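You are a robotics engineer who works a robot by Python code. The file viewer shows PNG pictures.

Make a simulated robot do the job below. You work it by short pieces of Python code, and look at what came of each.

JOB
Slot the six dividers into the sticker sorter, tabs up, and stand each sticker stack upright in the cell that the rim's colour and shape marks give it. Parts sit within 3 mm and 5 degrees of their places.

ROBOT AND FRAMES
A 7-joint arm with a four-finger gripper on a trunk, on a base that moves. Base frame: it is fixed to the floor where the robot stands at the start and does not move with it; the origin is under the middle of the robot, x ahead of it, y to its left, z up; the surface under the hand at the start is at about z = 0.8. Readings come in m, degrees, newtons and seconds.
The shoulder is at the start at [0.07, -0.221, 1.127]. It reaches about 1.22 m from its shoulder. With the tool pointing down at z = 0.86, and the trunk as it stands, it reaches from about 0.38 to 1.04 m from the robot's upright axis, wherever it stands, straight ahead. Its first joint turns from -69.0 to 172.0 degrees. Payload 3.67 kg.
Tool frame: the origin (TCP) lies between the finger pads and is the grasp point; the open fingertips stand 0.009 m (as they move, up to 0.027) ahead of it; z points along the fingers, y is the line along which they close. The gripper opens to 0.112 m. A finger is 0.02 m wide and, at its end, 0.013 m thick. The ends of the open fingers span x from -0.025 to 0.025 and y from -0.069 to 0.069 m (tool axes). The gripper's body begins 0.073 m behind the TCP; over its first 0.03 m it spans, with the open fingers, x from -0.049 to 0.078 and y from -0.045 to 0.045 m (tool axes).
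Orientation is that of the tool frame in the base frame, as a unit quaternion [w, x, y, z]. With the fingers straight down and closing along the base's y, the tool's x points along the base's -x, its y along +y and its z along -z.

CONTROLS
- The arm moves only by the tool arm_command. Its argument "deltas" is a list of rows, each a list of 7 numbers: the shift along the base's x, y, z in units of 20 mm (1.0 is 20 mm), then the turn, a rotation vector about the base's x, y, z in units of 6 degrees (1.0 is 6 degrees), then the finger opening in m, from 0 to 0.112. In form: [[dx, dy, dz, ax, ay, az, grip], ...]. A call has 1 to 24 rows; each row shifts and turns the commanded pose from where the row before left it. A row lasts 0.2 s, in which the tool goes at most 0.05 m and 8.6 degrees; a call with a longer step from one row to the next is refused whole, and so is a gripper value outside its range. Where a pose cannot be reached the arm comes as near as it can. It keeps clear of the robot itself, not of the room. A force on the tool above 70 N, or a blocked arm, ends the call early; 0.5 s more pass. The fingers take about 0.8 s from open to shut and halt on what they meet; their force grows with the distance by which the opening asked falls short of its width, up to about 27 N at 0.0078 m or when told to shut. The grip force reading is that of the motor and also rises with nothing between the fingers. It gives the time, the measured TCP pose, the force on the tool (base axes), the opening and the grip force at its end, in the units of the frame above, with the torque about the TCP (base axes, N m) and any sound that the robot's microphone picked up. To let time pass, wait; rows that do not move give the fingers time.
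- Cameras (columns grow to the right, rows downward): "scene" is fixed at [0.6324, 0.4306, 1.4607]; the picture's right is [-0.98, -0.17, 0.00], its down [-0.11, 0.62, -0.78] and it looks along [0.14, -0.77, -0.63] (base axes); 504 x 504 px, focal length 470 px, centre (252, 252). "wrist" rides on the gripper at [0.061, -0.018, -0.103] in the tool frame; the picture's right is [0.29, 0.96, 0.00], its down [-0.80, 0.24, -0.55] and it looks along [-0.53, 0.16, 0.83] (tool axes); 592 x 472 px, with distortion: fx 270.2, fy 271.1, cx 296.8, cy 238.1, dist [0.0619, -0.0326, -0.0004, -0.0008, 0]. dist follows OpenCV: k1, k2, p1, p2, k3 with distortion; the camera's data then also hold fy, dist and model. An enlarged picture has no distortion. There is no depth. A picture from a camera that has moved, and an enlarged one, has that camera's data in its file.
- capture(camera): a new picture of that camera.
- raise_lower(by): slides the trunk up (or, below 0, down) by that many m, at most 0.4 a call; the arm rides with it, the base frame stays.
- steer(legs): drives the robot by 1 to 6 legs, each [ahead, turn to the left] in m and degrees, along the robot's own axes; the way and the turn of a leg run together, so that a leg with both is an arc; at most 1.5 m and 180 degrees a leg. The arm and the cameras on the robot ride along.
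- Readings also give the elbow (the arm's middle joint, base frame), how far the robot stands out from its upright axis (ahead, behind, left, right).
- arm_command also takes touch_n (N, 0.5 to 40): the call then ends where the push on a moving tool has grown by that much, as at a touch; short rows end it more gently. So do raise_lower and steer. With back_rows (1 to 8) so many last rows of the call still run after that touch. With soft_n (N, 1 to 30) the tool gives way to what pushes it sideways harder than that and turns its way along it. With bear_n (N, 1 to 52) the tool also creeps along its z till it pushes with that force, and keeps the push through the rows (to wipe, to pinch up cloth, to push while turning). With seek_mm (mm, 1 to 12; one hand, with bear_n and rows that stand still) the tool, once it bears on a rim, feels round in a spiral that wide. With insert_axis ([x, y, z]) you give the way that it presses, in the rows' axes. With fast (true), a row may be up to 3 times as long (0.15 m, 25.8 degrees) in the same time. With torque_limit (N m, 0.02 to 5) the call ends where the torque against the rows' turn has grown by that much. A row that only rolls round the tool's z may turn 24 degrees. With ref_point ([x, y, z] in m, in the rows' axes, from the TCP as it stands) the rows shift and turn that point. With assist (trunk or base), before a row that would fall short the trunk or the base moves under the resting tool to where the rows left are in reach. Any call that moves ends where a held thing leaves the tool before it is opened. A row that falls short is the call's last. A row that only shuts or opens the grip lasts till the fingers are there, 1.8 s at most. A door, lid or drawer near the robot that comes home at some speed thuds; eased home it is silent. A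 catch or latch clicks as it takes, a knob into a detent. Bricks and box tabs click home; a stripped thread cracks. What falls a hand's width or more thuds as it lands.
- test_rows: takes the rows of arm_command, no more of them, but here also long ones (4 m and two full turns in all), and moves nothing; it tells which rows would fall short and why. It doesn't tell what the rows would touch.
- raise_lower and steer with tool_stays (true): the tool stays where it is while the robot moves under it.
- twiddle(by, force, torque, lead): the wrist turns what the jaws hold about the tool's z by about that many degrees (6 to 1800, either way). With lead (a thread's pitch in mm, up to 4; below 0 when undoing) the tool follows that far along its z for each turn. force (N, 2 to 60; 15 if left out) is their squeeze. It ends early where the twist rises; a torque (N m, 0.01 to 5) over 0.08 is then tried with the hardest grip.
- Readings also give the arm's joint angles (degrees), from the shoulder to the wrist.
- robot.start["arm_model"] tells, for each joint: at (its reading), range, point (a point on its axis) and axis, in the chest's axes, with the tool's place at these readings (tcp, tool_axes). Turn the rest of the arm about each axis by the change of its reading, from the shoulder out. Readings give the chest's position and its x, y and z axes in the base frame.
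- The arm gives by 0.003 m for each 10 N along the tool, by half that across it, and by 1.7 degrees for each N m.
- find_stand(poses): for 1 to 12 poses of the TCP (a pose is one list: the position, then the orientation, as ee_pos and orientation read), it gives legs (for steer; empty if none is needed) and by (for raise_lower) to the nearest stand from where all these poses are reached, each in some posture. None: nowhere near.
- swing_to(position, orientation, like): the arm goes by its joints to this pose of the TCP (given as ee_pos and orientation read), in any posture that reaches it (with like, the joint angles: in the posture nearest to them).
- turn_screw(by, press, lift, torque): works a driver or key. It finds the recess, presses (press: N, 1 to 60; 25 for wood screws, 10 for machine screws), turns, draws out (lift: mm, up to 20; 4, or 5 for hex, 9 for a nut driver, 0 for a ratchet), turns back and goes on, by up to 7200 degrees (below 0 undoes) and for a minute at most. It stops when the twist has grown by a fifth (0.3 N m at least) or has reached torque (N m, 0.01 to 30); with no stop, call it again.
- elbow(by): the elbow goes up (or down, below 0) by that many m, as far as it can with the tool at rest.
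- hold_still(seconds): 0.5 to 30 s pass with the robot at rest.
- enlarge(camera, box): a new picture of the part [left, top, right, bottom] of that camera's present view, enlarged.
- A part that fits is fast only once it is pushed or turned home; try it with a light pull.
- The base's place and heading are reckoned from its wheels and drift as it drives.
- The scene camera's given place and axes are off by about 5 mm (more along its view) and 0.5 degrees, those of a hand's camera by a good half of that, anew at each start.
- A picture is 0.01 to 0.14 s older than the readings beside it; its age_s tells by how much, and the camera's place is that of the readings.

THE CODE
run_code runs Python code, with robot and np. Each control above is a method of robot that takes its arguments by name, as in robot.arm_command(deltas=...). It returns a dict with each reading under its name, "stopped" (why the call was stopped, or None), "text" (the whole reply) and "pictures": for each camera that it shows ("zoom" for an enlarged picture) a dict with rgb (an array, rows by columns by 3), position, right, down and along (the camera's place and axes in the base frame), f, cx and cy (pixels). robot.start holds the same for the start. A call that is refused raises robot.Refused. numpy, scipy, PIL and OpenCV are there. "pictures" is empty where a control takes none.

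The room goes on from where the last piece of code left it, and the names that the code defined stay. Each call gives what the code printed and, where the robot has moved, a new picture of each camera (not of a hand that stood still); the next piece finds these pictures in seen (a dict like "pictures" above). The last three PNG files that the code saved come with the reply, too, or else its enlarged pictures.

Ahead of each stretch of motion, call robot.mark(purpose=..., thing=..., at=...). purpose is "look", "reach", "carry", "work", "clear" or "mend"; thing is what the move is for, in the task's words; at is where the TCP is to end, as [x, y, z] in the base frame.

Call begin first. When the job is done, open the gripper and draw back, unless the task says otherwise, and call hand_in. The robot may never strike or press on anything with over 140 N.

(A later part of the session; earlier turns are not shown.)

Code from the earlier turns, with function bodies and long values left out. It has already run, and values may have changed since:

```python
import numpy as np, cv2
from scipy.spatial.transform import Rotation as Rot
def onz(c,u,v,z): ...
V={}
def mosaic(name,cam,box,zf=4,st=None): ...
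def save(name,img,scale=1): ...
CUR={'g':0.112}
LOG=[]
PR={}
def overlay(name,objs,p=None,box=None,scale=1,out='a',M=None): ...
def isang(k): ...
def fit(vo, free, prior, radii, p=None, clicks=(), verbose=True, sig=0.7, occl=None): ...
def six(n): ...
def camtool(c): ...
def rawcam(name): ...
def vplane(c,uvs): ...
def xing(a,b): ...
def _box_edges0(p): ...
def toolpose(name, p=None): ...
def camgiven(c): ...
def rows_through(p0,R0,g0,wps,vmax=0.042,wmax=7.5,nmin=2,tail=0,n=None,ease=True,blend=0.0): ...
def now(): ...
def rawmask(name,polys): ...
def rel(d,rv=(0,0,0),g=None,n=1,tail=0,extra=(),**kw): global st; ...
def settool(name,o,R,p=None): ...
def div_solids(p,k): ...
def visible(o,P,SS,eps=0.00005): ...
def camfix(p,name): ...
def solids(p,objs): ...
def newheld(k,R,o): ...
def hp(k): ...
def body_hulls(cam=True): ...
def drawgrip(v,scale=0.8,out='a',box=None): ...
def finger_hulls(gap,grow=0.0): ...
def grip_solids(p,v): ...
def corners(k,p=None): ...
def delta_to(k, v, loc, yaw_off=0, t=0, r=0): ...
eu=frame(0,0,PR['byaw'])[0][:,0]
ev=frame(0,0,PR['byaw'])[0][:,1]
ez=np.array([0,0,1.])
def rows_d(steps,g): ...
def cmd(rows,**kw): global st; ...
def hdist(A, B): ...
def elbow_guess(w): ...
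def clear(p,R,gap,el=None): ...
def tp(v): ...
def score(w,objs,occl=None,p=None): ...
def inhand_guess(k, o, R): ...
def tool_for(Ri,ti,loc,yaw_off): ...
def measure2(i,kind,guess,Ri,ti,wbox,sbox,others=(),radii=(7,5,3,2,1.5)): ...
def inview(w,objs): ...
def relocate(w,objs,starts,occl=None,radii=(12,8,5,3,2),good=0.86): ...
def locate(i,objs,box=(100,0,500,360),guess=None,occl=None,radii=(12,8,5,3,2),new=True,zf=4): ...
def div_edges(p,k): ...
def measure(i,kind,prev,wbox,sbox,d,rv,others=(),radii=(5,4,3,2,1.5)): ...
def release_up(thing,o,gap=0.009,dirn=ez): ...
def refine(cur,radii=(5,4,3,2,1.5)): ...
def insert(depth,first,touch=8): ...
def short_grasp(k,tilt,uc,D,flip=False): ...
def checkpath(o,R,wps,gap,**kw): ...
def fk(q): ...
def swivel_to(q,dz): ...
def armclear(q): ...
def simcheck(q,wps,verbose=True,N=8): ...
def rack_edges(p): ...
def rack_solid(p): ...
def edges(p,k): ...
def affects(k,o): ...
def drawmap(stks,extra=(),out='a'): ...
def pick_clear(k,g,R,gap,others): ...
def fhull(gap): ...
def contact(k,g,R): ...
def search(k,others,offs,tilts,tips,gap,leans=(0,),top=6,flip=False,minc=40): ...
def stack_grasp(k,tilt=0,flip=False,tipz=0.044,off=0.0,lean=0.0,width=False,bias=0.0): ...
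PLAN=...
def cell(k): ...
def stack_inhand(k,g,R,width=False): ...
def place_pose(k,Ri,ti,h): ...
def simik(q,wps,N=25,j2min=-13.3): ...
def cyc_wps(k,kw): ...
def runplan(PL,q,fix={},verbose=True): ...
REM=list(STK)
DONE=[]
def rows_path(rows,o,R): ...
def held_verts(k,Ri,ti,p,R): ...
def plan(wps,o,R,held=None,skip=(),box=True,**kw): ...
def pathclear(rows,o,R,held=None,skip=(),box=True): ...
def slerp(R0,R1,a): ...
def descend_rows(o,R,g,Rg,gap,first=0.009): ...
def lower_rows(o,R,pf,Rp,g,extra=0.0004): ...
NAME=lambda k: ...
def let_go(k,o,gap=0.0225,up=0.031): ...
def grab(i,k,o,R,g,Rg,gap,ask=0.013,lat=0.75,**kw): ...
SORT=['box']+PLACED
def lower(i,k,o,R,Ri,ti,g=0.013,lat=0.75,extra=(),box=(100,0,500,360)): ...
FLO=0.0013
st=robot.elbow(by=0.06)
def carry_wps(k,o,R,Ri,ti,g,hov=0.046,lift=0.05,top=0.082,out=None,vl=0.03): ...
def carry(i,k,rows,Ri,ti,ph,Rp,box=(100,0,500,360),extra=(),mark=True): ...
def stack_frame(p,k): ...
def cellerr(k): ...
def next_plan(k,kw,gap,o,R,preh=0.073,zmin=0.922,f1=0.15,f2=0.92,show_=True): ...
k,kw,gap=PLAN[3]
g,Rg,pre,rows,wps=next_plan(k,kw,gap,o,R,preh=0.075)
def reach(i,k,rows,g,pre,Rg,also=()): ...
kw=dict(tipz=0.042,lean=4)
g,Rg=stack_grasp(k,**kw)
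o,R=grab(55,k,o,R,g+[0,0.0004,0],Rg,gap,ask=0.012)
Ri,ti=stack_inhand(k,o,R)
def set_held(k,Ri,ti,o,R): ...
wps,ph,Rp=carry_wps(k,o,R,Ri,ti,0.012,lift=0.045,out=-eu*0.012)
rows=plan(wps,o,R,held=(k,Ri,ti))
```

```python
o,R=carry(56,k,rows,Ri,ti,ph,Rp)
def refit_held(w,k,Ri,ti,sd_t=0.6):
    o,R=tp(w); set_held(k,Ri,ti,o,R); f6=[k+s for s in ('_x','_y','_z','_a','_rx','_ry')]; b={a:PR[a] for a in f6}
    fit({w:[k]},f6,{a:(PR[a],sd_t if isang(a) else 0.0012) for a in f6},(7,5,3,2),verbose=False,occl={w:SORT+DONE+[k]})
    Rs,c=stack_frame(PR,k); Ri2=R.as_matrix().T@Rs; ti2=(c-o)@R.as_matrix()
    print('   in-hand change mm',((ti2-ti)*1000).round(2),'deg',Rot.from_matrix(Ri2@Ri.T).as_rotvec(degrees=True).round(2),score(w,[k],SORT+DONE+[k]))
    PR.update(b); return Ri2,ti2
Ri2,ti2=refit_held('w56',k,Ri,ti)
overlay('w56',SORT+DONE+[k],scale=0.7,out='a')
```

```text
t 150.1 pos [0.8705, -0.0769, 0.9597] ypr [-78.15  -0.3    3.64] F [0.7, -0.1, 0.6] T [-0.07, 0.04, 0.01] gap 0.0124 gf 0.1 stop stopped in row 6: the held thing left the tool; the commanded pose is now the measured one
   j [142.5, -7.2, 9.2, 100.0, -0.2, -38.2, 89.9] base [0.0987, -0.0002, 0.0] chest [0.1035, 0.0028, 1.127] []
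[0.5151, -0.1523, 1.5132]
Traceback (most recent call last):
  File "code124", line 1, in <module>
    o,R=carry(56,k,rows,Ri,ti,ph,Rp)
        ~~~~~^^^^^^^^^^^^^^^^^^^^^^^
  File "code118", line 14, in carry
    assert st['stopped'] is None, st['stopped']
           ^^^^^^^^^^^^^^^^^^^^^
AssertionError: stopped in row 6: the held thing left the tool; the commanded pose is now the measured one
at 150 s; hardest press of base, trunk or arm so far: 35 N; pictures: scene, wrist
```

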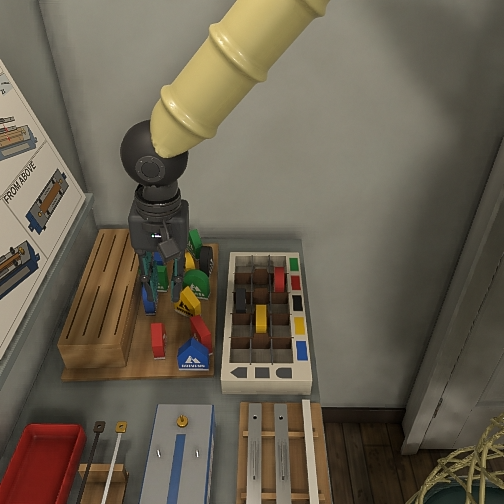

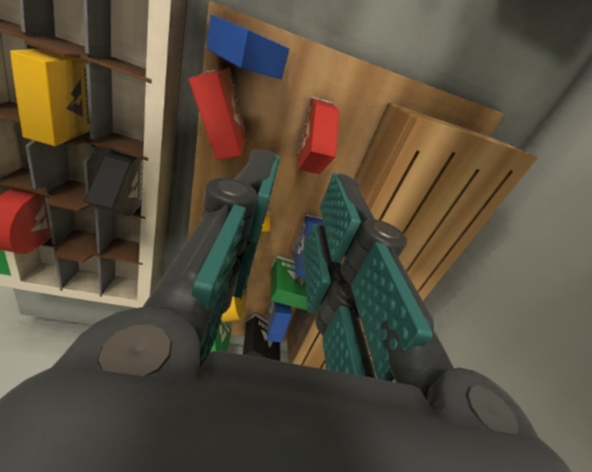

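```python
print(st['text']); print(np.array(rows).round(4)); print(CUR['g'])
p=robot.capture(camera='wrist'); print(p['text'], p.keys()); save('a',p['pictures']['wrist']['rgb'],1.5); print(p['pictures']['wrist'].get('age_s'))
save('b',st['pictures']['wrist']['rgb'],1.5) if st['pictures'] else print('no pictures in st')
for L in LOG[-12:]: print(L['time_s'],L['finger_gap'],L['gripper_force'],L['ft_force'],L['stopped'])
```

```text
time_s: 150.1
ee_pos: [0.8705, -0.0769, 0.9597]
orientation: [0.022, 0.63, 0.776, 0.023]
ft_force: [0.7, -0.1, 0.6]
torque: [-0.07, 0.04, 0.01]
finger_gap: 0.0124
gripper_force: 0.1
joint angles: [142.5, -7.2, 9.2, 100.0, -0.2, -38.2, 89.9]
elbow: [0.5151, -0.1523, 1.5132]
joints allow a turn about the tool's z of: [40.0, -310.0]
trunk travel left (down, up): [-0.575, 0.265]
robot x, y, heading: [0.0987, -0.0002, 0.0]
stands out: [0.818, 0.28, 0.3, 0.3]
chest position: [0.1035, 0.0028, 1.127]
chest axes: [[1.0, -0.0021, -0.0016], [0.002, 1.0, -0.0029], [0.0016, 0.0029, 1.0]]
hardest press of base, trunk or arm so far: 35 N
stops so far: 1
stopped in row 6: the held thing left the tool; the commanded pose is now the measured one
[[-0.1773 -0.0296  0.6725  0.      0.      0.      0.012 ]
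 [-0.3546 -0.0592  1.345   0.      0.      0.      0.012 ]
 [-0.1814 -0.1736  1.1696 -0.002   0.0104 -0.008   0.012 ]
 [-0.3352 -0.4796  0.9075 -0.007   0.0359 -0.0277  0.012 ]
 [-1.0932 -1.6136 -0.0008 -0.0254  0.1298 -0.1002  0.012 ]
 [-1.0932 -1.6136 -0.0008 -0.0254  0.1298 -0.1002  0.012 ]
 [-1.0932 -1.6136 -0.0008 -0.0254  0.1298 -0.1002  0.012 ]
 [-1.0932 -1.6136 -0.0008 -0.0254  0.1298 -0.1002  0.012 ]
 [-0.8912 -1.3041 -0.1319 -0.0198  0.1015 -0.0783  0.012 ]
 [-0.2111 -0.2843 -0.6513 -0.0028  0.0145 -0.0112  0.012 ]
 [ 0.      0.     -0.7425  0.      0.      0.      0.012 ]
 [ 0.      0.     -0.3248  0.      0.      0.      0.012 ]
 [ 0.      0.      0.      0.      0.      0.      0.012 ]]
0.012
taken dict_keys(['stopped', 'text', 'taken', 'pictures'])
0.129
no pictures in st
126.4 0.0585 0.0 [-0.2, 0.6, -0.6] None
128.9 0.0499 15.9 [-0.5, 0.2, 0.3] None
130.7 0.0435 0.0 [0.1, -0.4, -0.4] stopped in row 7: the held thing left the tool; the commanded pose is now the measured one
132.1 0.0577 0.1 [-0.4, 0.5, -0.1] None
134.2 0.05 22.3 [0.0, -0.5, 0.0] None
135.5 0.05 21.8 [-0.1, -0.9, -0.2] None
138.6 0.05 22.0 [0.2, -1.2, -0.4] None
141.2 0.05 22.6 [-0.4, -0.2, 1.3] stopped in row 5: the force on the tool changed by as much as was asked; the commanded pose now lies on the row's line, as far along as the tool got
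142.7 0.0561 0.1 [-0.4, 0.0, 0.1] None
145.8 0.0278 0.1 [0.8, 0.9, -0.4] None
148.5 0.0184 15.9 [-0.2, -0.2, 0.4] None
150.1 0.0124 0.1 [0.7, -0.1, 0.6] stopped in row 6: the held thing left the tool; the commanded pose is now the measured one
at 150 s; hardest press of base, trunk or arm so far: 35 N; pictures: a.png
```

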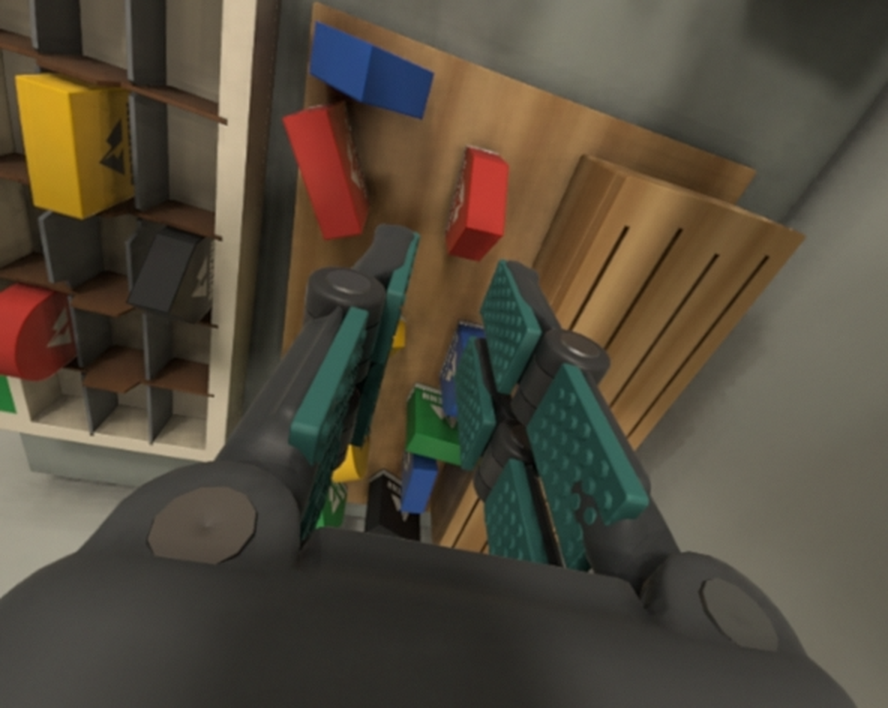

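```python
c=mosaic('s_tmp','scene',[115,225,215,375],6,st); save('a',c['rgb'],1.0)
c=mosaic('w56','wrist',[100,0,500,360],4,st); save('b',c['rgb'],0.6)
print(V['w54']['rgb'].shape)
save('c',V['w54']['rgb'],0.6)
```

```text
(1443, 1598, 3)
at 150 s; hardest press of base, trunk or arm so far: 35 N; pictures: a.png, b.png, c.png
```

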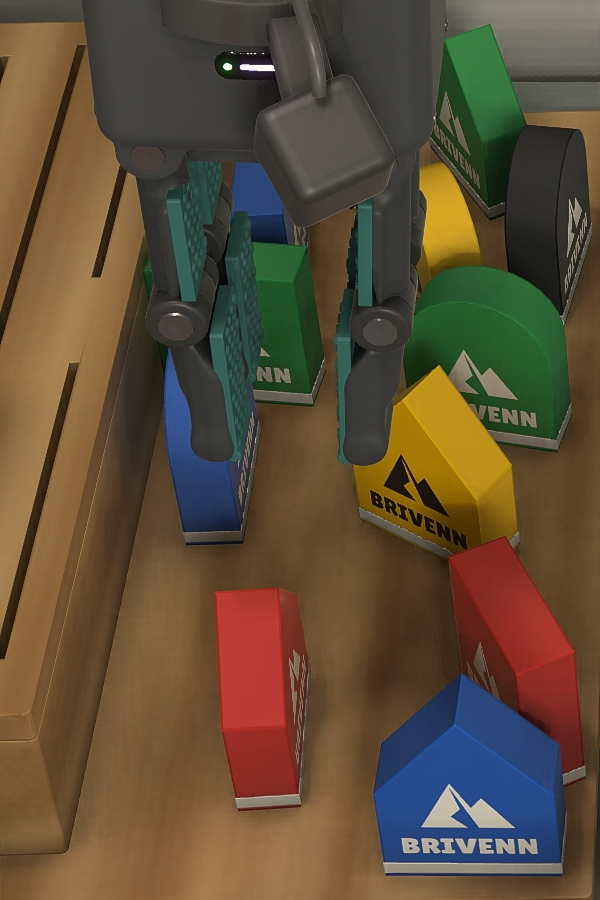

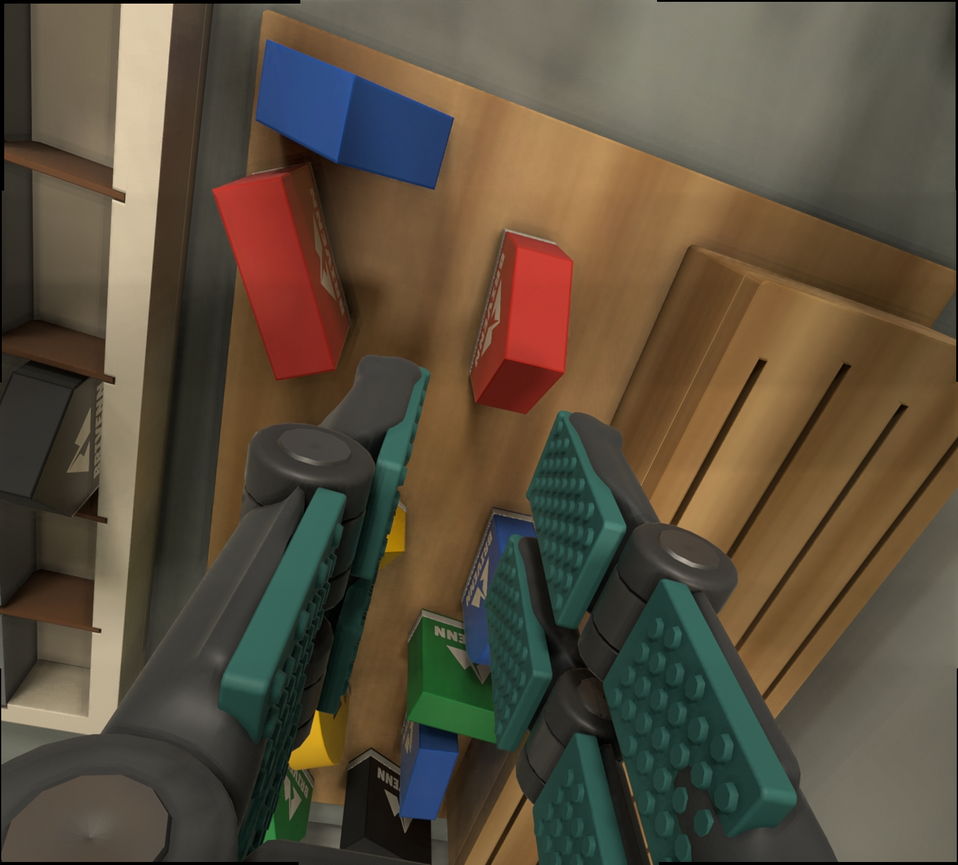

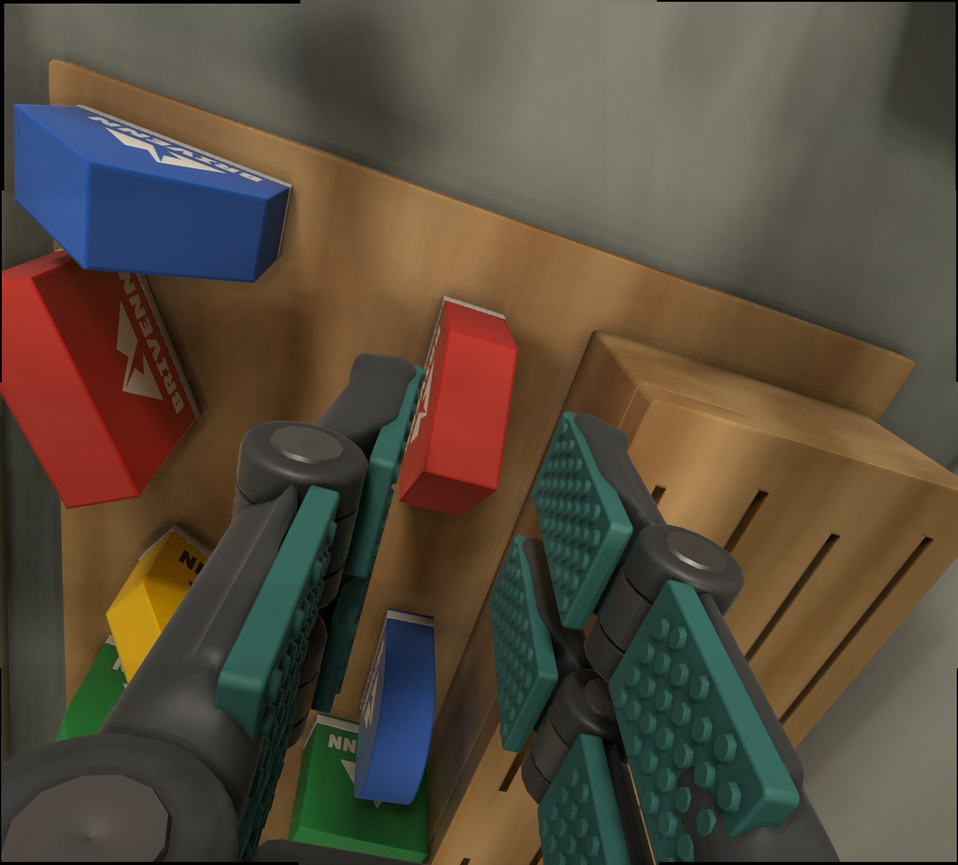

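```python
robot.mark(purpose='mend',thing=NAME(k),at=list(st['ee_pos']))
st=robot.hold_still(seconds=0.5); LOG.append({k_:v for k_,v in st.items() if k_!='pictures'}); print(st['text'])
p=robot.capture(camera='wrist'); save('a',p['pictures']['wrist']['rgb'],1.0); print(p['pictures']['wrist'].get('age_s'))
```

```text
time_s: 150.7
ee_pos: [0.8686, -0.0787, 0.9608]
orientation: [0.022, 0.63, 0.776, 0.024]
ft_force: [0.2, 0.4, 0.0]
mean force: [-0.03, -0.12, -0.02]
torque: [0.03, -0.01, 0.0]
finger_gap: 0.0124
gripper_force: 0.1
joint angles: [142.5, -7.2, 9.2, 100.0, -0.1, -38.2, 89.9]
elbow: [0.5151, -0.1523, 1.5132]
trunk travel left (down, up): [-0.575, 0.265]
robot x, y, heading: [0.0986, -0.0002, 0.0]
stands out: [0.816, 0.28, 0.3, 0.3]
chest position: [0.1015, -0.0009, 1.1268]
chest axes: [[1.0, -0.002, 0.0], [0.002, 1.0, 0.0005], [0.0, -0.0005, 1.0]]
hardest press of base, trunk or arm so far: 35 N
stops so far: 1
0.137
at 151 s; hardest press of base, trunk or arm so far: 35 N; pictures: scene, wrist, a.png
```

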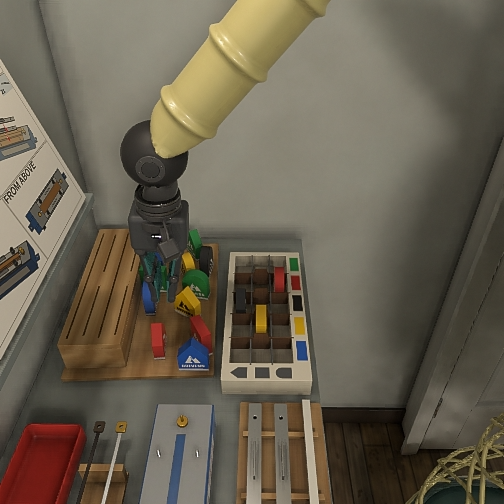

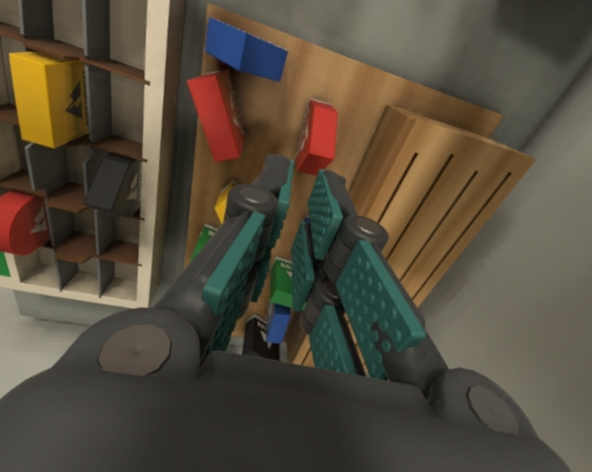

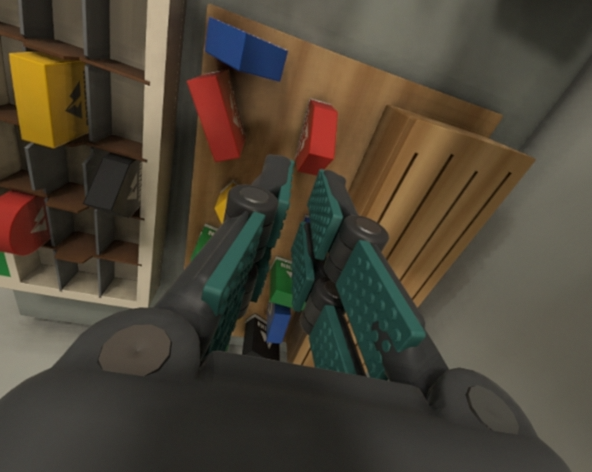

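```python
for s_ in ('_z','_rx','_ry'): PR.pop(k+s_,None)
oth=[x for x in REM if x!=k]
o,R=locate(57,oth+['rack','box'],occl=oth+['rack','box'])
c=camfix(PR,'w57')
# roof ridge ends seen in w57
save('b',V['w57']['rgb'][300:750,700:1100],2)
```

```text
w57 inliers (212, 232) tool [ 0.8699 -0.0773  0.9595] [-78.17  -0.12   3.66] vs reading [ 1.3  1.4 -1.3]
at 151 s; hardest press of base, trunk or arm so far: 35 N; pictures: b.png
```

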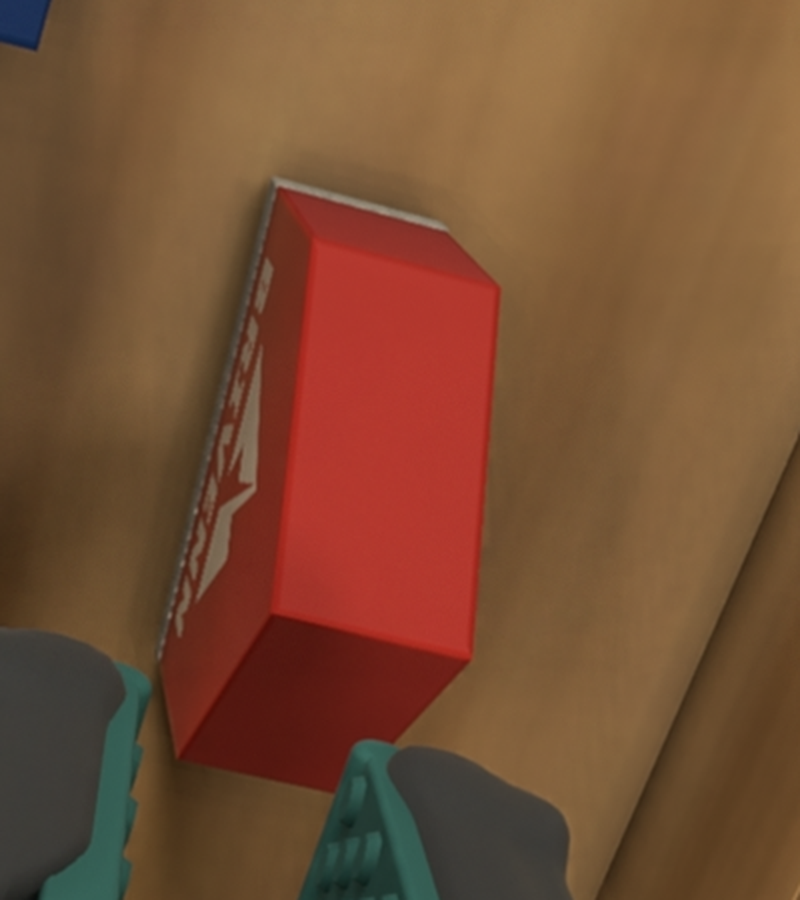

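```python
A=onz(c,700+272/2,300+614/2,PR['zt']+0.065);B=onz(c,700+471/2,300+659/2,PR['zt']+0.065)
print(A,B,np.linalg.norm(A-B))
PR[k+'_x'],PR[k+'_y']=((A+B)/2)[:2]; PR[k+'_a']=np.degrees(np.arctan2(*(B-A)[1::-1]))
f3=[k+s for s in ('_x','_y','_a')]
fit({'w57':[k]},f3,{},(8,5,3,2),occl={'w57':REM}); print([PR[a] for a in f3])
overlay('w57',REM+['rack'],scale=0.6,out='a')
gap=0.028
for lean in (0,2):
    kw=dict(tipz=0.040,lean=lean); g,Rg,pre,rows,wps=next_plan(k,kw,gap,o,R,preh=0.075); print(clear(g,Rg,gap)[:2],clear(g+ez*0.05,Rg,gap)[:2],clear(g+ez*0.08,Rg,gap)[:2])
```

```text
[ 0.8799 -0.0606  0.8754] [ 0.8971 -0.056   0.8754] 0.017851085737471396
w57 45 med 0.24 in1 0.8 | 
[np.float64(0.8884264350388468), np.float64(-0.05824298039094353), np.float64(14.794378489099808)]
  rows 4 max step 33.1 2.7 [(('fing', 'red_house'), (12.9, 4.0)), (('fing', 'rack'), (32.6, 3.0)), (('fing', 'blue_house'), (36.5, 4.0))]
  tightest ('ball-poster', 18) elbow y -0.15 -0.138 joint margin 14.5 j 2 end [136.  -8.  10.  94.  -1. -41.  89.]
  pick [('blue_house', 15.2), ('rack', 26.2), ('red_square', 28.2)] [124, 124]
[('ball-shelf', 18), ('ball-poster', 18)] [('ball-poster', 18), ('ball-shelf', 27)] [('body-shelf', 18), ('ball-poster', 18)]
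  rows 4 max step 32.9 2.0 [(('fing', 'red_house'), (12.5, 4.0)), (('fing', 'rack'), (33.3, 3.0)), (('fing', 'blue_house'), (35.8, 4.0)), (('fing', 'red_square'), (41.2, 4.0))]
  tightest ('ball-poster', 27) elbow y -0.15 -0.139 joint margin 14.7 j 2 end [137.  -8.  10.  96.  -1. -38.  89.]
  pick [('blue_house', 14.5), ('rack', 26.3), ('red_square', 27.6)] [124, 124]
[('ball-shelf', 27), ('ball-poster', 27)] [('ball-poster', 27), ('ball-shelf', 34)] [('body-shelf', 24), ('body-poster', 25)]
at 151 s; hardest press of base, trunk or arm so far: 35 N; pictures: a.png
```

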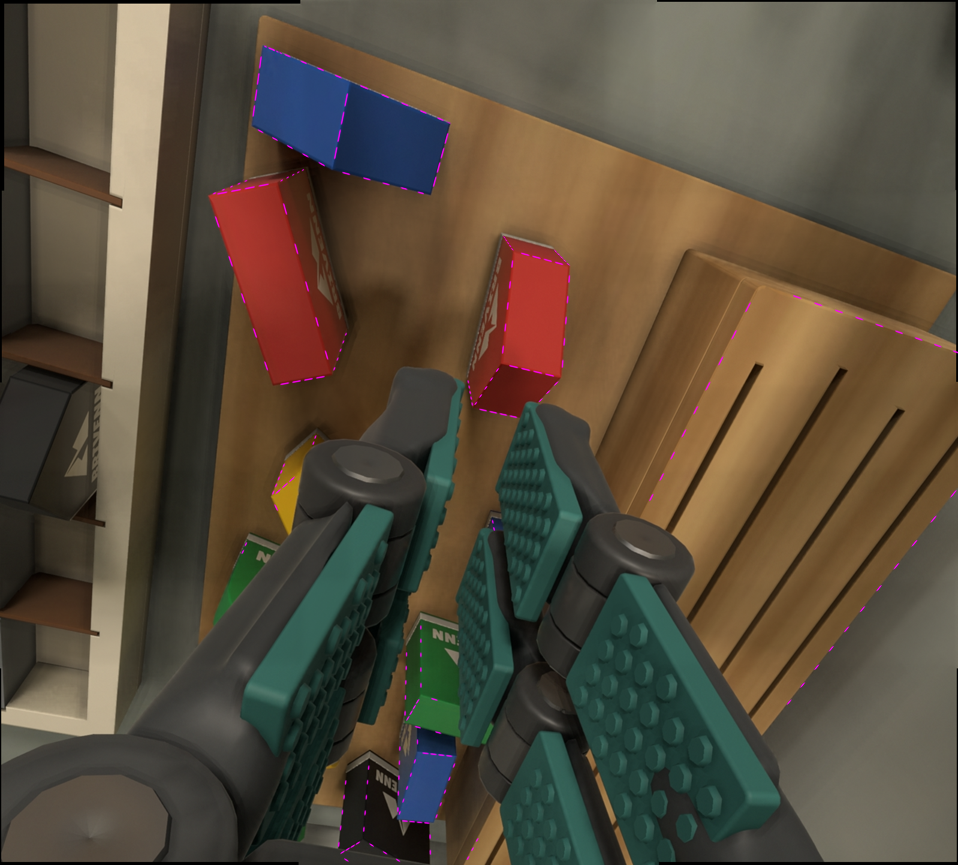

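```python
kw=dict(tipz=0.040,lean=1); gap=0.028
g,Rg=stack_grasp(k,**kw); pre=g+ez*0.034
wps=[(pre+ez*0.012,Rg,gap,0.035),(pre,Rg,gap,0.02)]
rows=plan(wps,o,R)
robot.mark(purpose='mend',thing=NAME(k),at=list(g))
cmd(rows); print(st['elbow'])
o,R=locate(58,REM+['rack'],guess=(pre,Rg))
fit({'w57':REM+['rack','box'],'w58':REM+['rack']},f3+six('w57')+six('w58'),{},(5,3,2)); print([PR[a] for a in f3])
o,R=tp('w58'); g,Rg=stack_grasp(k,**kw); print((o-g)*1000)
overlay('w58',REM+['rack'],scale=0.6,out='a')
```

```text
rows 5 max step 23.4 2.0 [(('fing', 'red_house'), (11.9, 5.0)), (('fing', 'rack'), (32.4, 5.0)), (('fing', 'blue_house'), (35.5, 5.0)), (('fing', 'red_square'), (40.9, 4.0))]
  tightest ('ball-poster', 23) elbow y -0.149 -0.139 joint margin 14.6 j 2 end [136.  -8.  10.  95.  -1. -40.  89.]
t 151.9 pos [0.8867, -0.06, 0.9106] ypr [-75.04   0.13   1.49] F [-0.1, -0.2, -0.5] T [-0.02, -0.01, -0.01] gap 0.0283 gf 0.1 stop None
   j [136.2, -8.2, 9.8, 95.3, -1.3, -38.9, 88.7] base [0.0986, -0.0002, 0.0] chest [0.1017, -0.0008, 1.1282] []
[0.5519, -0.1453, 1.4749]
w58 inliers (192, 216) tool [ 0.8874 -0.0603  0.9097] [-75.01   0.13   1.32] vs reading [ 0.7 -0.3 -0.9]
   vs plan [-0.31 -1.52  0.06] [ 0.21 -0.27  0.19]
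w57 276 med 0.33 in1 0.89 | w58 215 med 0.33 in1 0.93 | 
[np.float64(0.8883558687495122), np.float64(-0.0582080065702311), np.float64(14.931323894471483)]
[-0.2601 -1.5371 34.0038]
at 152 s; hardest press of base, trunk or arm so far: 35 N; pictures: scene, wrist, a.png
```

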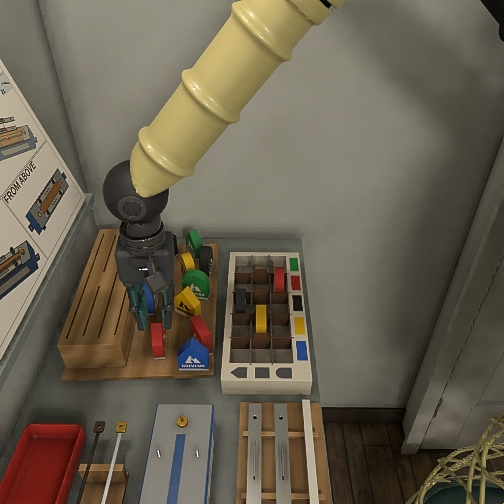

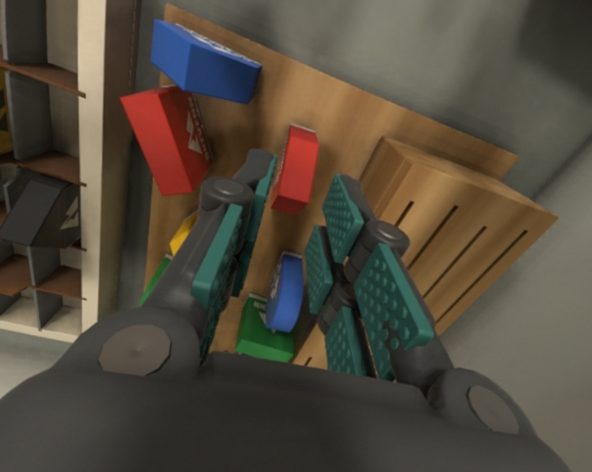

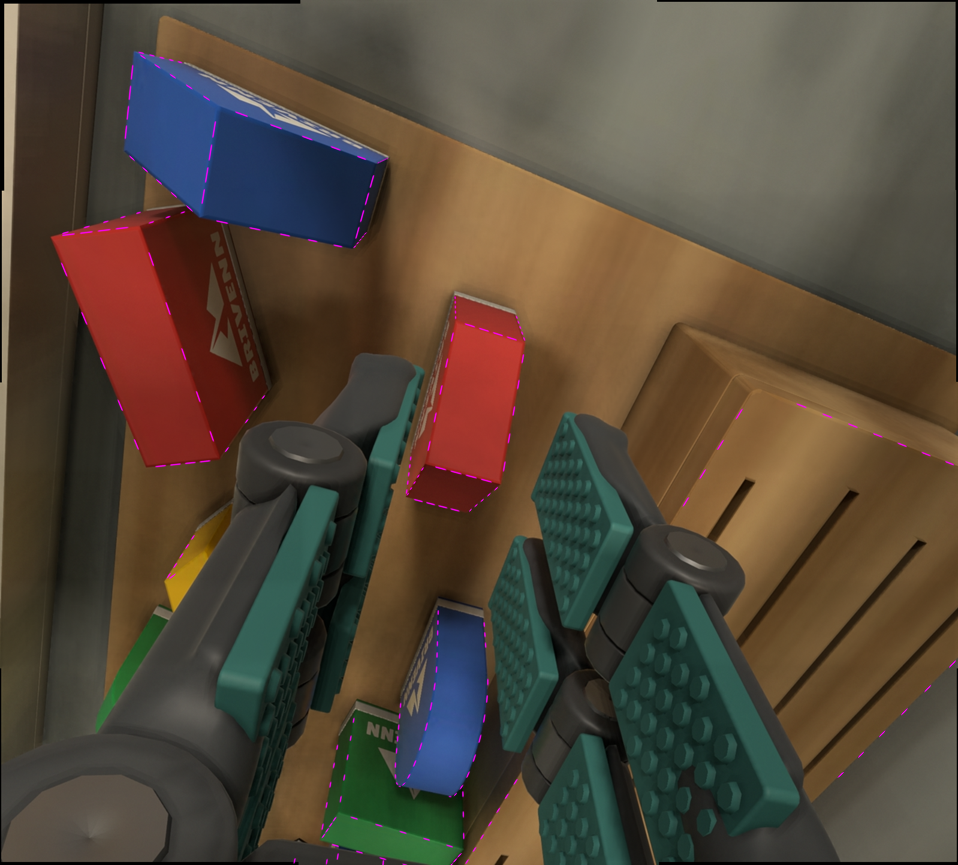

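```python
o,R=grab(59,k,o,R,g,Rg,gap,ask=0.0)
Ri,ti=stack_inhand(k,o,R); print(ti*1000)
set_held(k,Ri,ti,o,R)
overlay('w59',REM+['rack'],scale=0.6,out='a')
wps,ph,Rp=carry_wps(k,o,R,Ri,ti,0.0,lift=0.068,top=0.080,out=-eu*0.005,vl=0.022)
rows=plan(wps,o,R,held=(k,Ri,ti),vmax=0.038); print(np.array(rows).round(2))
```

```text
t 154.1 pos [0.8874, -0.0592, 0.8762] ypr [-75.05  -0.29   0.94] F [-0.4, 0.6, 0.1] T [-0.02, 0.0, 0.01] gap 0.0181 gf 26.8 stop None
   j [133.5, -9.3, 9.2, 94.8, -1.1, -37.2, 88.9] base [0.0986, -0.0002, 0.0] chest [0.1018, -0.001, 1.1282] []
w59 inliers (105, 124) tool [ 0.8874 -0.058   0.8767] [-75.01  -0.26   0.83] vs reading [0.  1.2 0.5]
   vs plan [-0.19  0.67  1.13] [-0.3   0.09  0.06]
[-0.0888  0.4    66.3308]
  rows 13 max step 37.5 1.1 [(('held', 'black_house'), (10.3, 12.0)), (('held', 'tabS'), (13.9, 12.0)), (('held', 'tabL'), (14.5, 12.0)), (('held', 'sorter'), (16.0, 13.0))]
  tightest ('ball-shelf', 24) elbow y -0.235 -0.132 joint margin 13.8 j 2 end [146.   1.   1. 115.  -4. -31.  84.]
[[-0.04 -0.01  0.54  0.    0.    0.    0.  ]
 [-0.08 -0.01  1.08  0.    0.    0.    0.  ]
 [-0.08 -0.01  1.08  0.    0.    0.    0.  ]
 [-0.19 -0.21  1.06 -0.    0.   -0.02  0.  ]
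 [-0.91 -1.33  0.23 -0.    0.02 -0.15  0.  ]
 [-1.06 -1.55 -0.   -0.01  0.03 -0.18  0.  ]
 [-1.06 -1.55 -0.   -0.01  0.03 -0.18  0.  ]
 [-1.06 -1.55 -0.   -0.01  0.03 -0.18  0.  ]
 [-1.05 -1.53 -0.01 -0.01  0.03 -0.18  0.  ]
 [-0.28 -0.4  -0.6  -0.    0.   -0.03  0.  ]
 [ 0.    0.   -0.79  0.    0.    0.    0.  ]
 [ 0.    0.   -0.35  0.    0.    0.    0.  ]
 [ 0.    0.    0.    0.    0.    0.    0.  ]]
at 154 s; hardest press of base, trunk or arm so far: 35 N; pictures: scene, wrist, a.png
```

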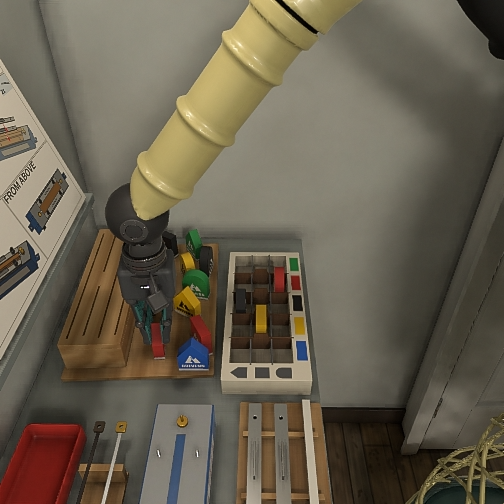

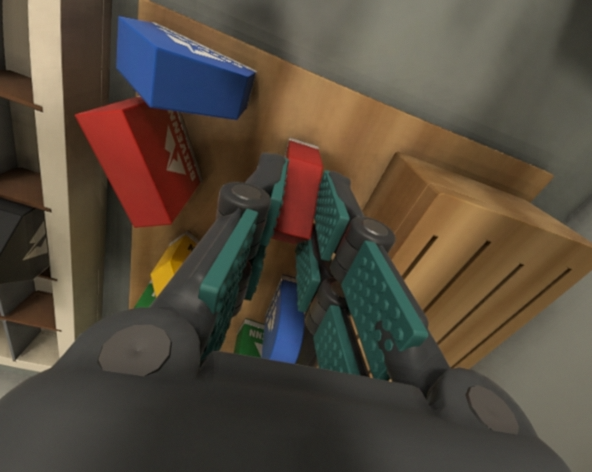

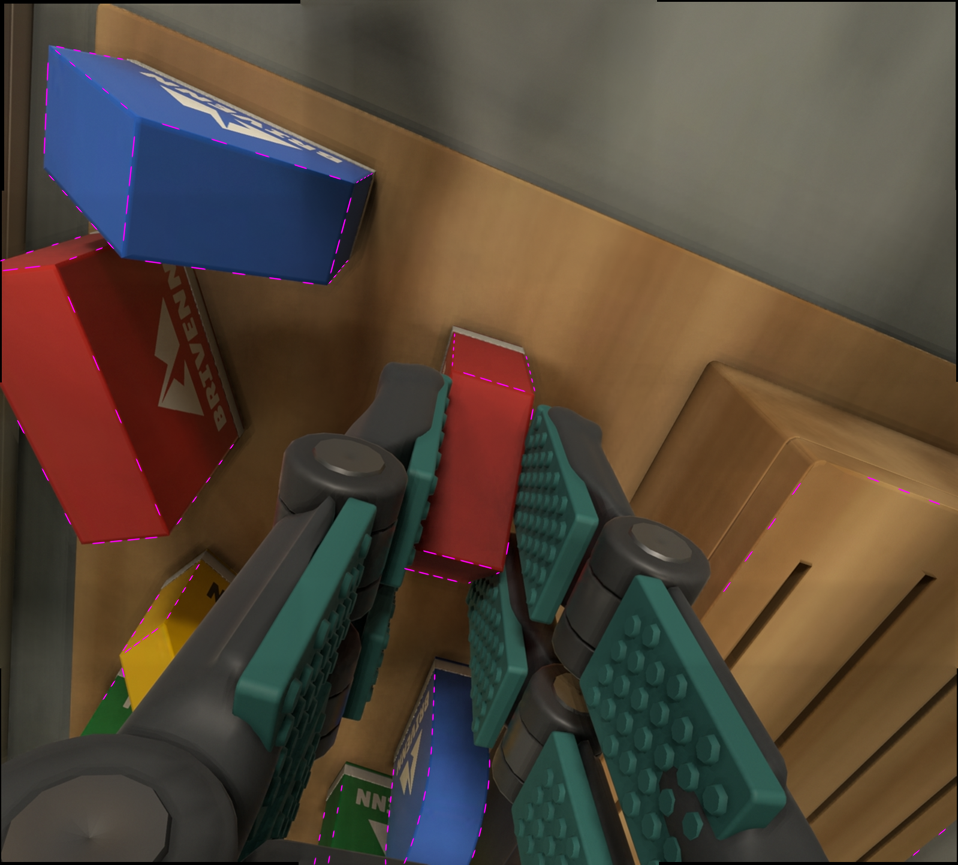

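```python
def refit_held(w,k,Ri,ti,sd_t=0.6):
    o,R=tp(w); set_held(k,Ri,ti,o,R); f6=[k+s for s in ('_x','_y','_z','_a','_rx','_ry')]; b={a:PR[a] for a in f6}
    fit({w:[k]},f6,{a:(PR[a],sd_t if isang(a) else 0.0012) for a in f6},(7,5,3,2),verbose=False,occl={w:SORT+DONE+[k]})
    Rs,c=stack_frame(PR,k); Ri2=R.as_matrix().T@Rs; ti2=(c-o)@R.as_matrix()
    print('   in-hand change mm',((ti2-ti)*1000).round(2),'deg',Rot.from_matrix(Ri2@Ri.T).as_rotvec(degrees=True).round(2),score(w,[k],SORT+DONE+[k]))
    PR.update(b); return Ri2,ti2
o,R=carry(60,k,rows,Ri,ti,ph,Rp)
Ri2,ti2=refit_held('w60',k,Ri,ti)
overlay('w60',SORT+DONE+[k],scale=0.7,out='a')
```

```text
t 157.2 pos [0.7702, -0.2238, 0.9211] ypr [-80.51  -0.26   0.22] F [-0.6, -0.2, -0.6] T [0.02, 0.0, -0.02] gap 0.0181 gf 26.8 stop None
   j [145.9, 1.7, 1.4, 115.1, -4.7, -30.7, 84.7] base [0.0986, -0.0002, 0.0] chest [0.1017, -0.0008, 1.1264] []
[0.4927, -0.2336, 1.5359]
w60 inliers (267, 367) tool [ 0.771  -0.2214  0.9217] [-80.57  -0.13   0.06] vs reading [0.8 2.4 0.6]
   vs plan [-0.   -0.47  0.31] [ 0.14 -0.04 -0.05]
   stack vs cell [-0.01 -0.31 46.31]
   in-hand change mm [-0.01 -0.51 -0.2 ] deg [0.6  0.11 0.13] (26, 26)
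at 157 s; hardest press of base, trunk or arm so far: 35 N; pictures: scene, wrist, a.png
```

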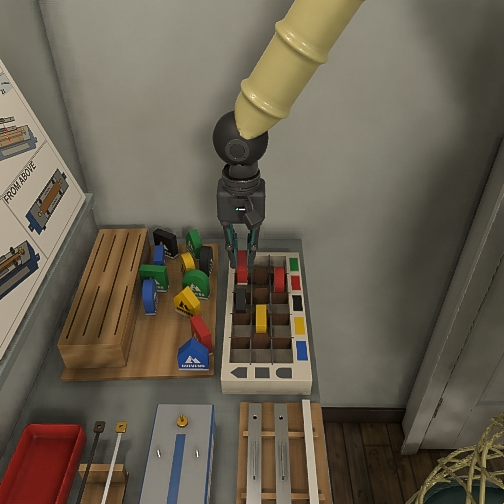

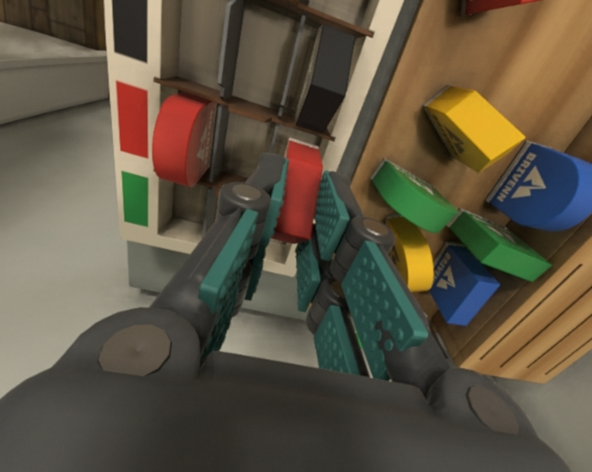

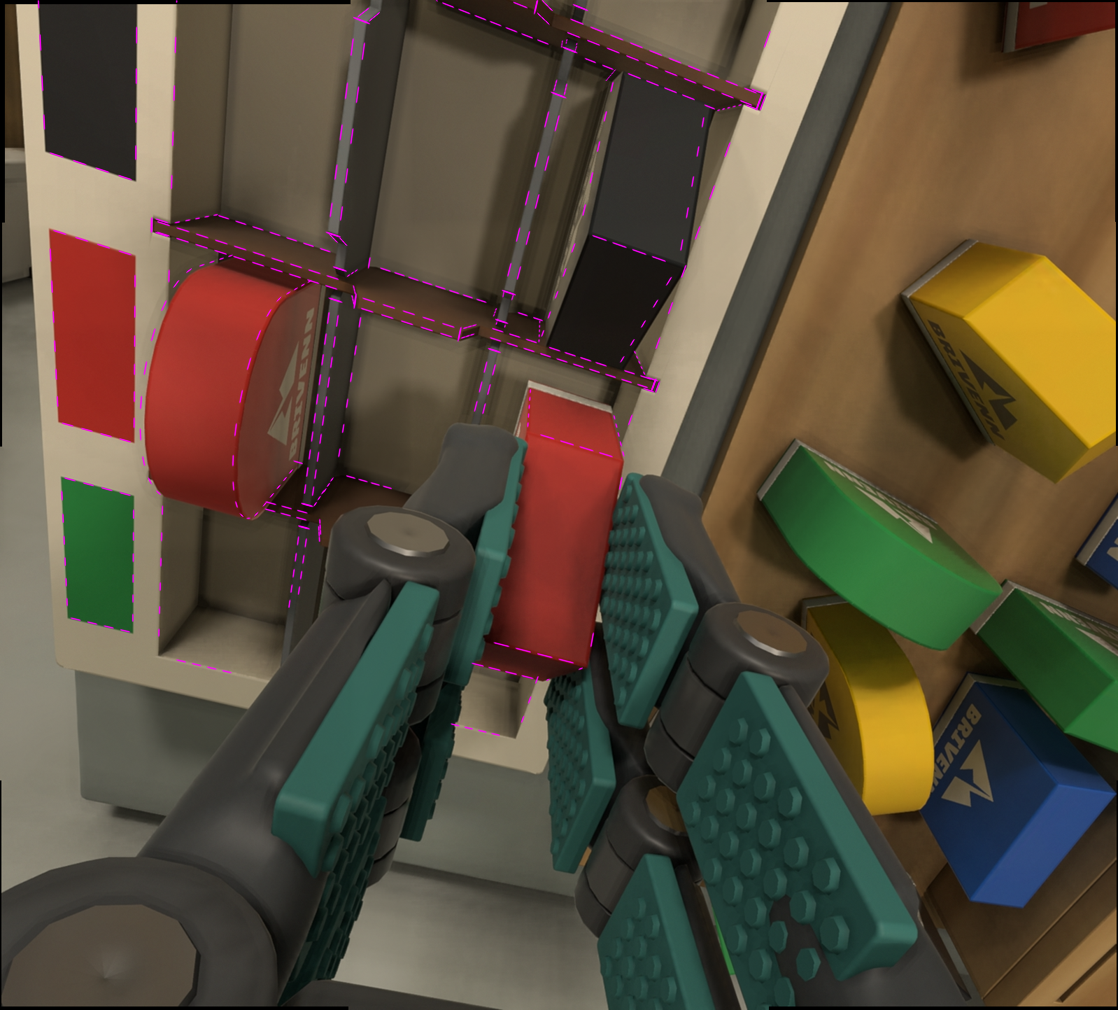

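```python
def lower(i,k,o,R,Ri,ti,g=0.0,lat=0.8,ff=(-0.0001,0.0007),extra=(),box=(100,0,500,360)):
    pf,Rp=place_pose(k,Ri,ti,FLO); pg=pf.copy(); pg[:2]=o[:2]+lat*(pf-o)[:2]+(ff[0]*eu+ff[1]*ev)[:2]
    cmd(lower_rows(o,R,pg,Rp,g,extra=0.0005),touch_n=4)
    set_held(k,Ri,ti,pf,Rp)
    o,R=locate(i,SORT+list(extra),box=box,occl=SORT+DONE+REM+[k],guess=(pf,Rp))
    set_held(k,Ri,ti,o,R); print('   stack vs cell',cellerr(k))
    return o,R
o,R=lower(61,k,o,R,Ri,ti)
overlay('w61',SORT+DONE+[k],scale=0.6,out='a')
```

```text
t 159.8 pos [0.7713, -0.2214, 0.8772] ypr [-80.51  -0.26   0.22] F [0.7, 0.4, 1.5] T [-0.02, 0.01, -0.01] gap 0.0181 gf 26.7 stop stopped in row 5: the force on the tool changed by as much as was asked; the commanded pose now lies on the row's line, as far along as the tool got
   j [141.6, 1.3, 1.1, 115.1, -4.2, -26.3, 84.4] base [0.0986, -0.0002, 0.0] chest [0.1016, -0.0006, 1.1264] []
w61 inliers (181, 282) tool [ 0.7709 -0.2208  0.8766] [-80.54  -0.19   0.03] vs reading [-0.4  0.6 -0.6]
   vs plan [-0.08  0.16 -0.14] [ 0.08 -0.02 -0.02]
   stack vs cell (array([-0.02,  0.25, -0.14]), np.float64(-0.02))
at 160 s; hardest press of base, trunk or arm so far: 35 N; pictures: scene, wrist, a.png
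```

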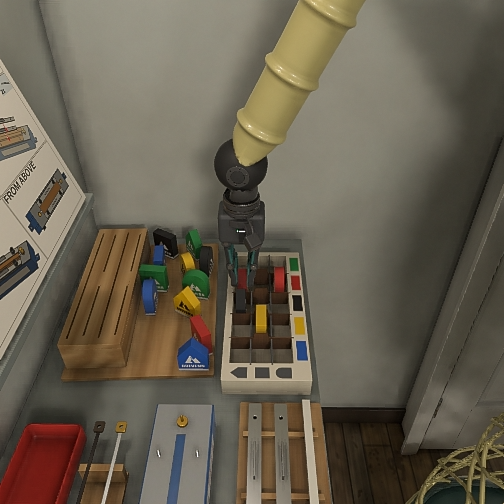

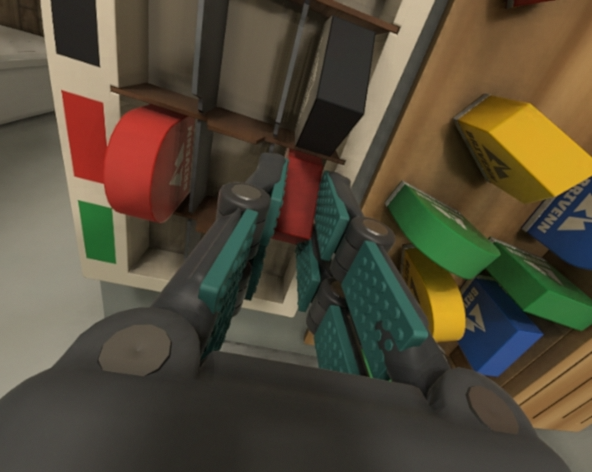

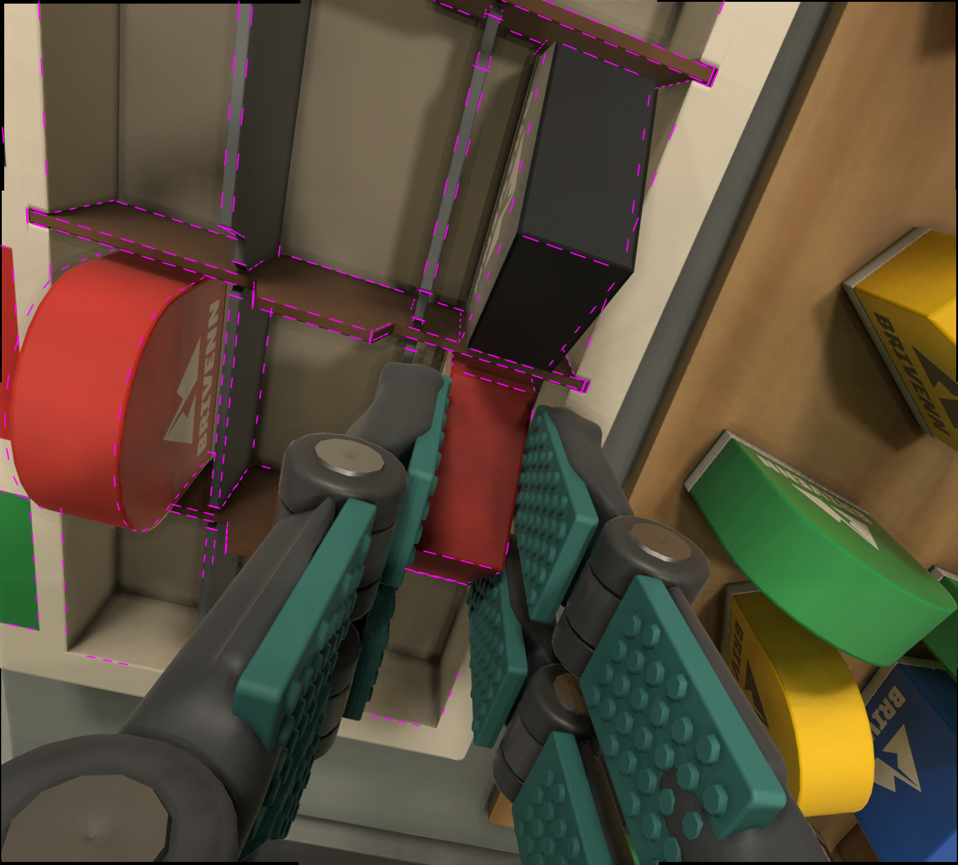

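```python
def settle(k):
    PR[k+'_z']=PR['zt']; PR.pop(k+'_rx',None); PR.pop(k+'_ry',None)
for x in DONE: settle(x)
settle(k); o=let_go(k,o,up=0.036)
k,kw,gap=PLAN[4]
g,Rg,pre,rows,wps=next_plan(k,kw,gap,o,R,preh=0.074,zmin=0.920)
o,R=reach(62,k,rows,g,pre,Rg,also=['box'])
overlay('w62',REM+['rack','box'],scale=0.6,out='a')
```

```text
t 161.5 pos [0.7704, -0.2239, 0.9124] ypr [-80.51  -0.26   0.22] F [-0.1, 0.1, -0.6] T [-0.07, -0.01, -0.02] gap 0.0222 gf 0.1 stop None
   j [145.1, 1.3, 1.1, 115.3, -3.8, -29.6, 83.9] base [0.0986, -0.0002, 0.0] chest [0.1019, -0.0008, 1.1264] []
  rows 7 max step 35.3 7.4 [(('fing', 'blue_house'), (13.7, 7.0)), (('fing', 'red_house'), (15.8, 0.5)), (('fing', 'black_house'), (18.5, 1.5)), (('fing', 'red_square'), (20.4, 7.0))]
  tightest ('ball-poster', 88) elbow y -0.231 -0.184 joint margin 19.9 j 2 end [140.  -3.  13. 105. -10. -35.  73.]
  pick [('blue_house', 6.5), ('yellow_house', 30.5), ('rack', 88.1)] [190, 117]
t 163.1 pos [0.8211, -0.0833, 0.909] ypr [-52.46  -0.     0.26] F [-0.1, -0.1, 0.1] T [-0.02, -0.02, 0.0] gap 0.0271 gf 0.1 stop None
   j [140.2, -3.4, 13.1, 105.6, -9.9, -35.0, 72.6] base [0.0986, -0.0002, 0.0] chest [0.1017, -0.0008, 1.1268] []
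[0.5289, -0.1849, 1.5022]
w62 inliers (154, 179) tool [ 0.8211 -0.0828  0.9098] [-52.33   0.11   0.12] vs reading [0.  0.5 0.8]
   vs plan [-0.67 -1.13  0.22] [ 0.16 -0.03 -0.21]
at 163 s; hardest press of base, trunk or arm so far: 35 N; pictures: scene, wrist, a.png
```

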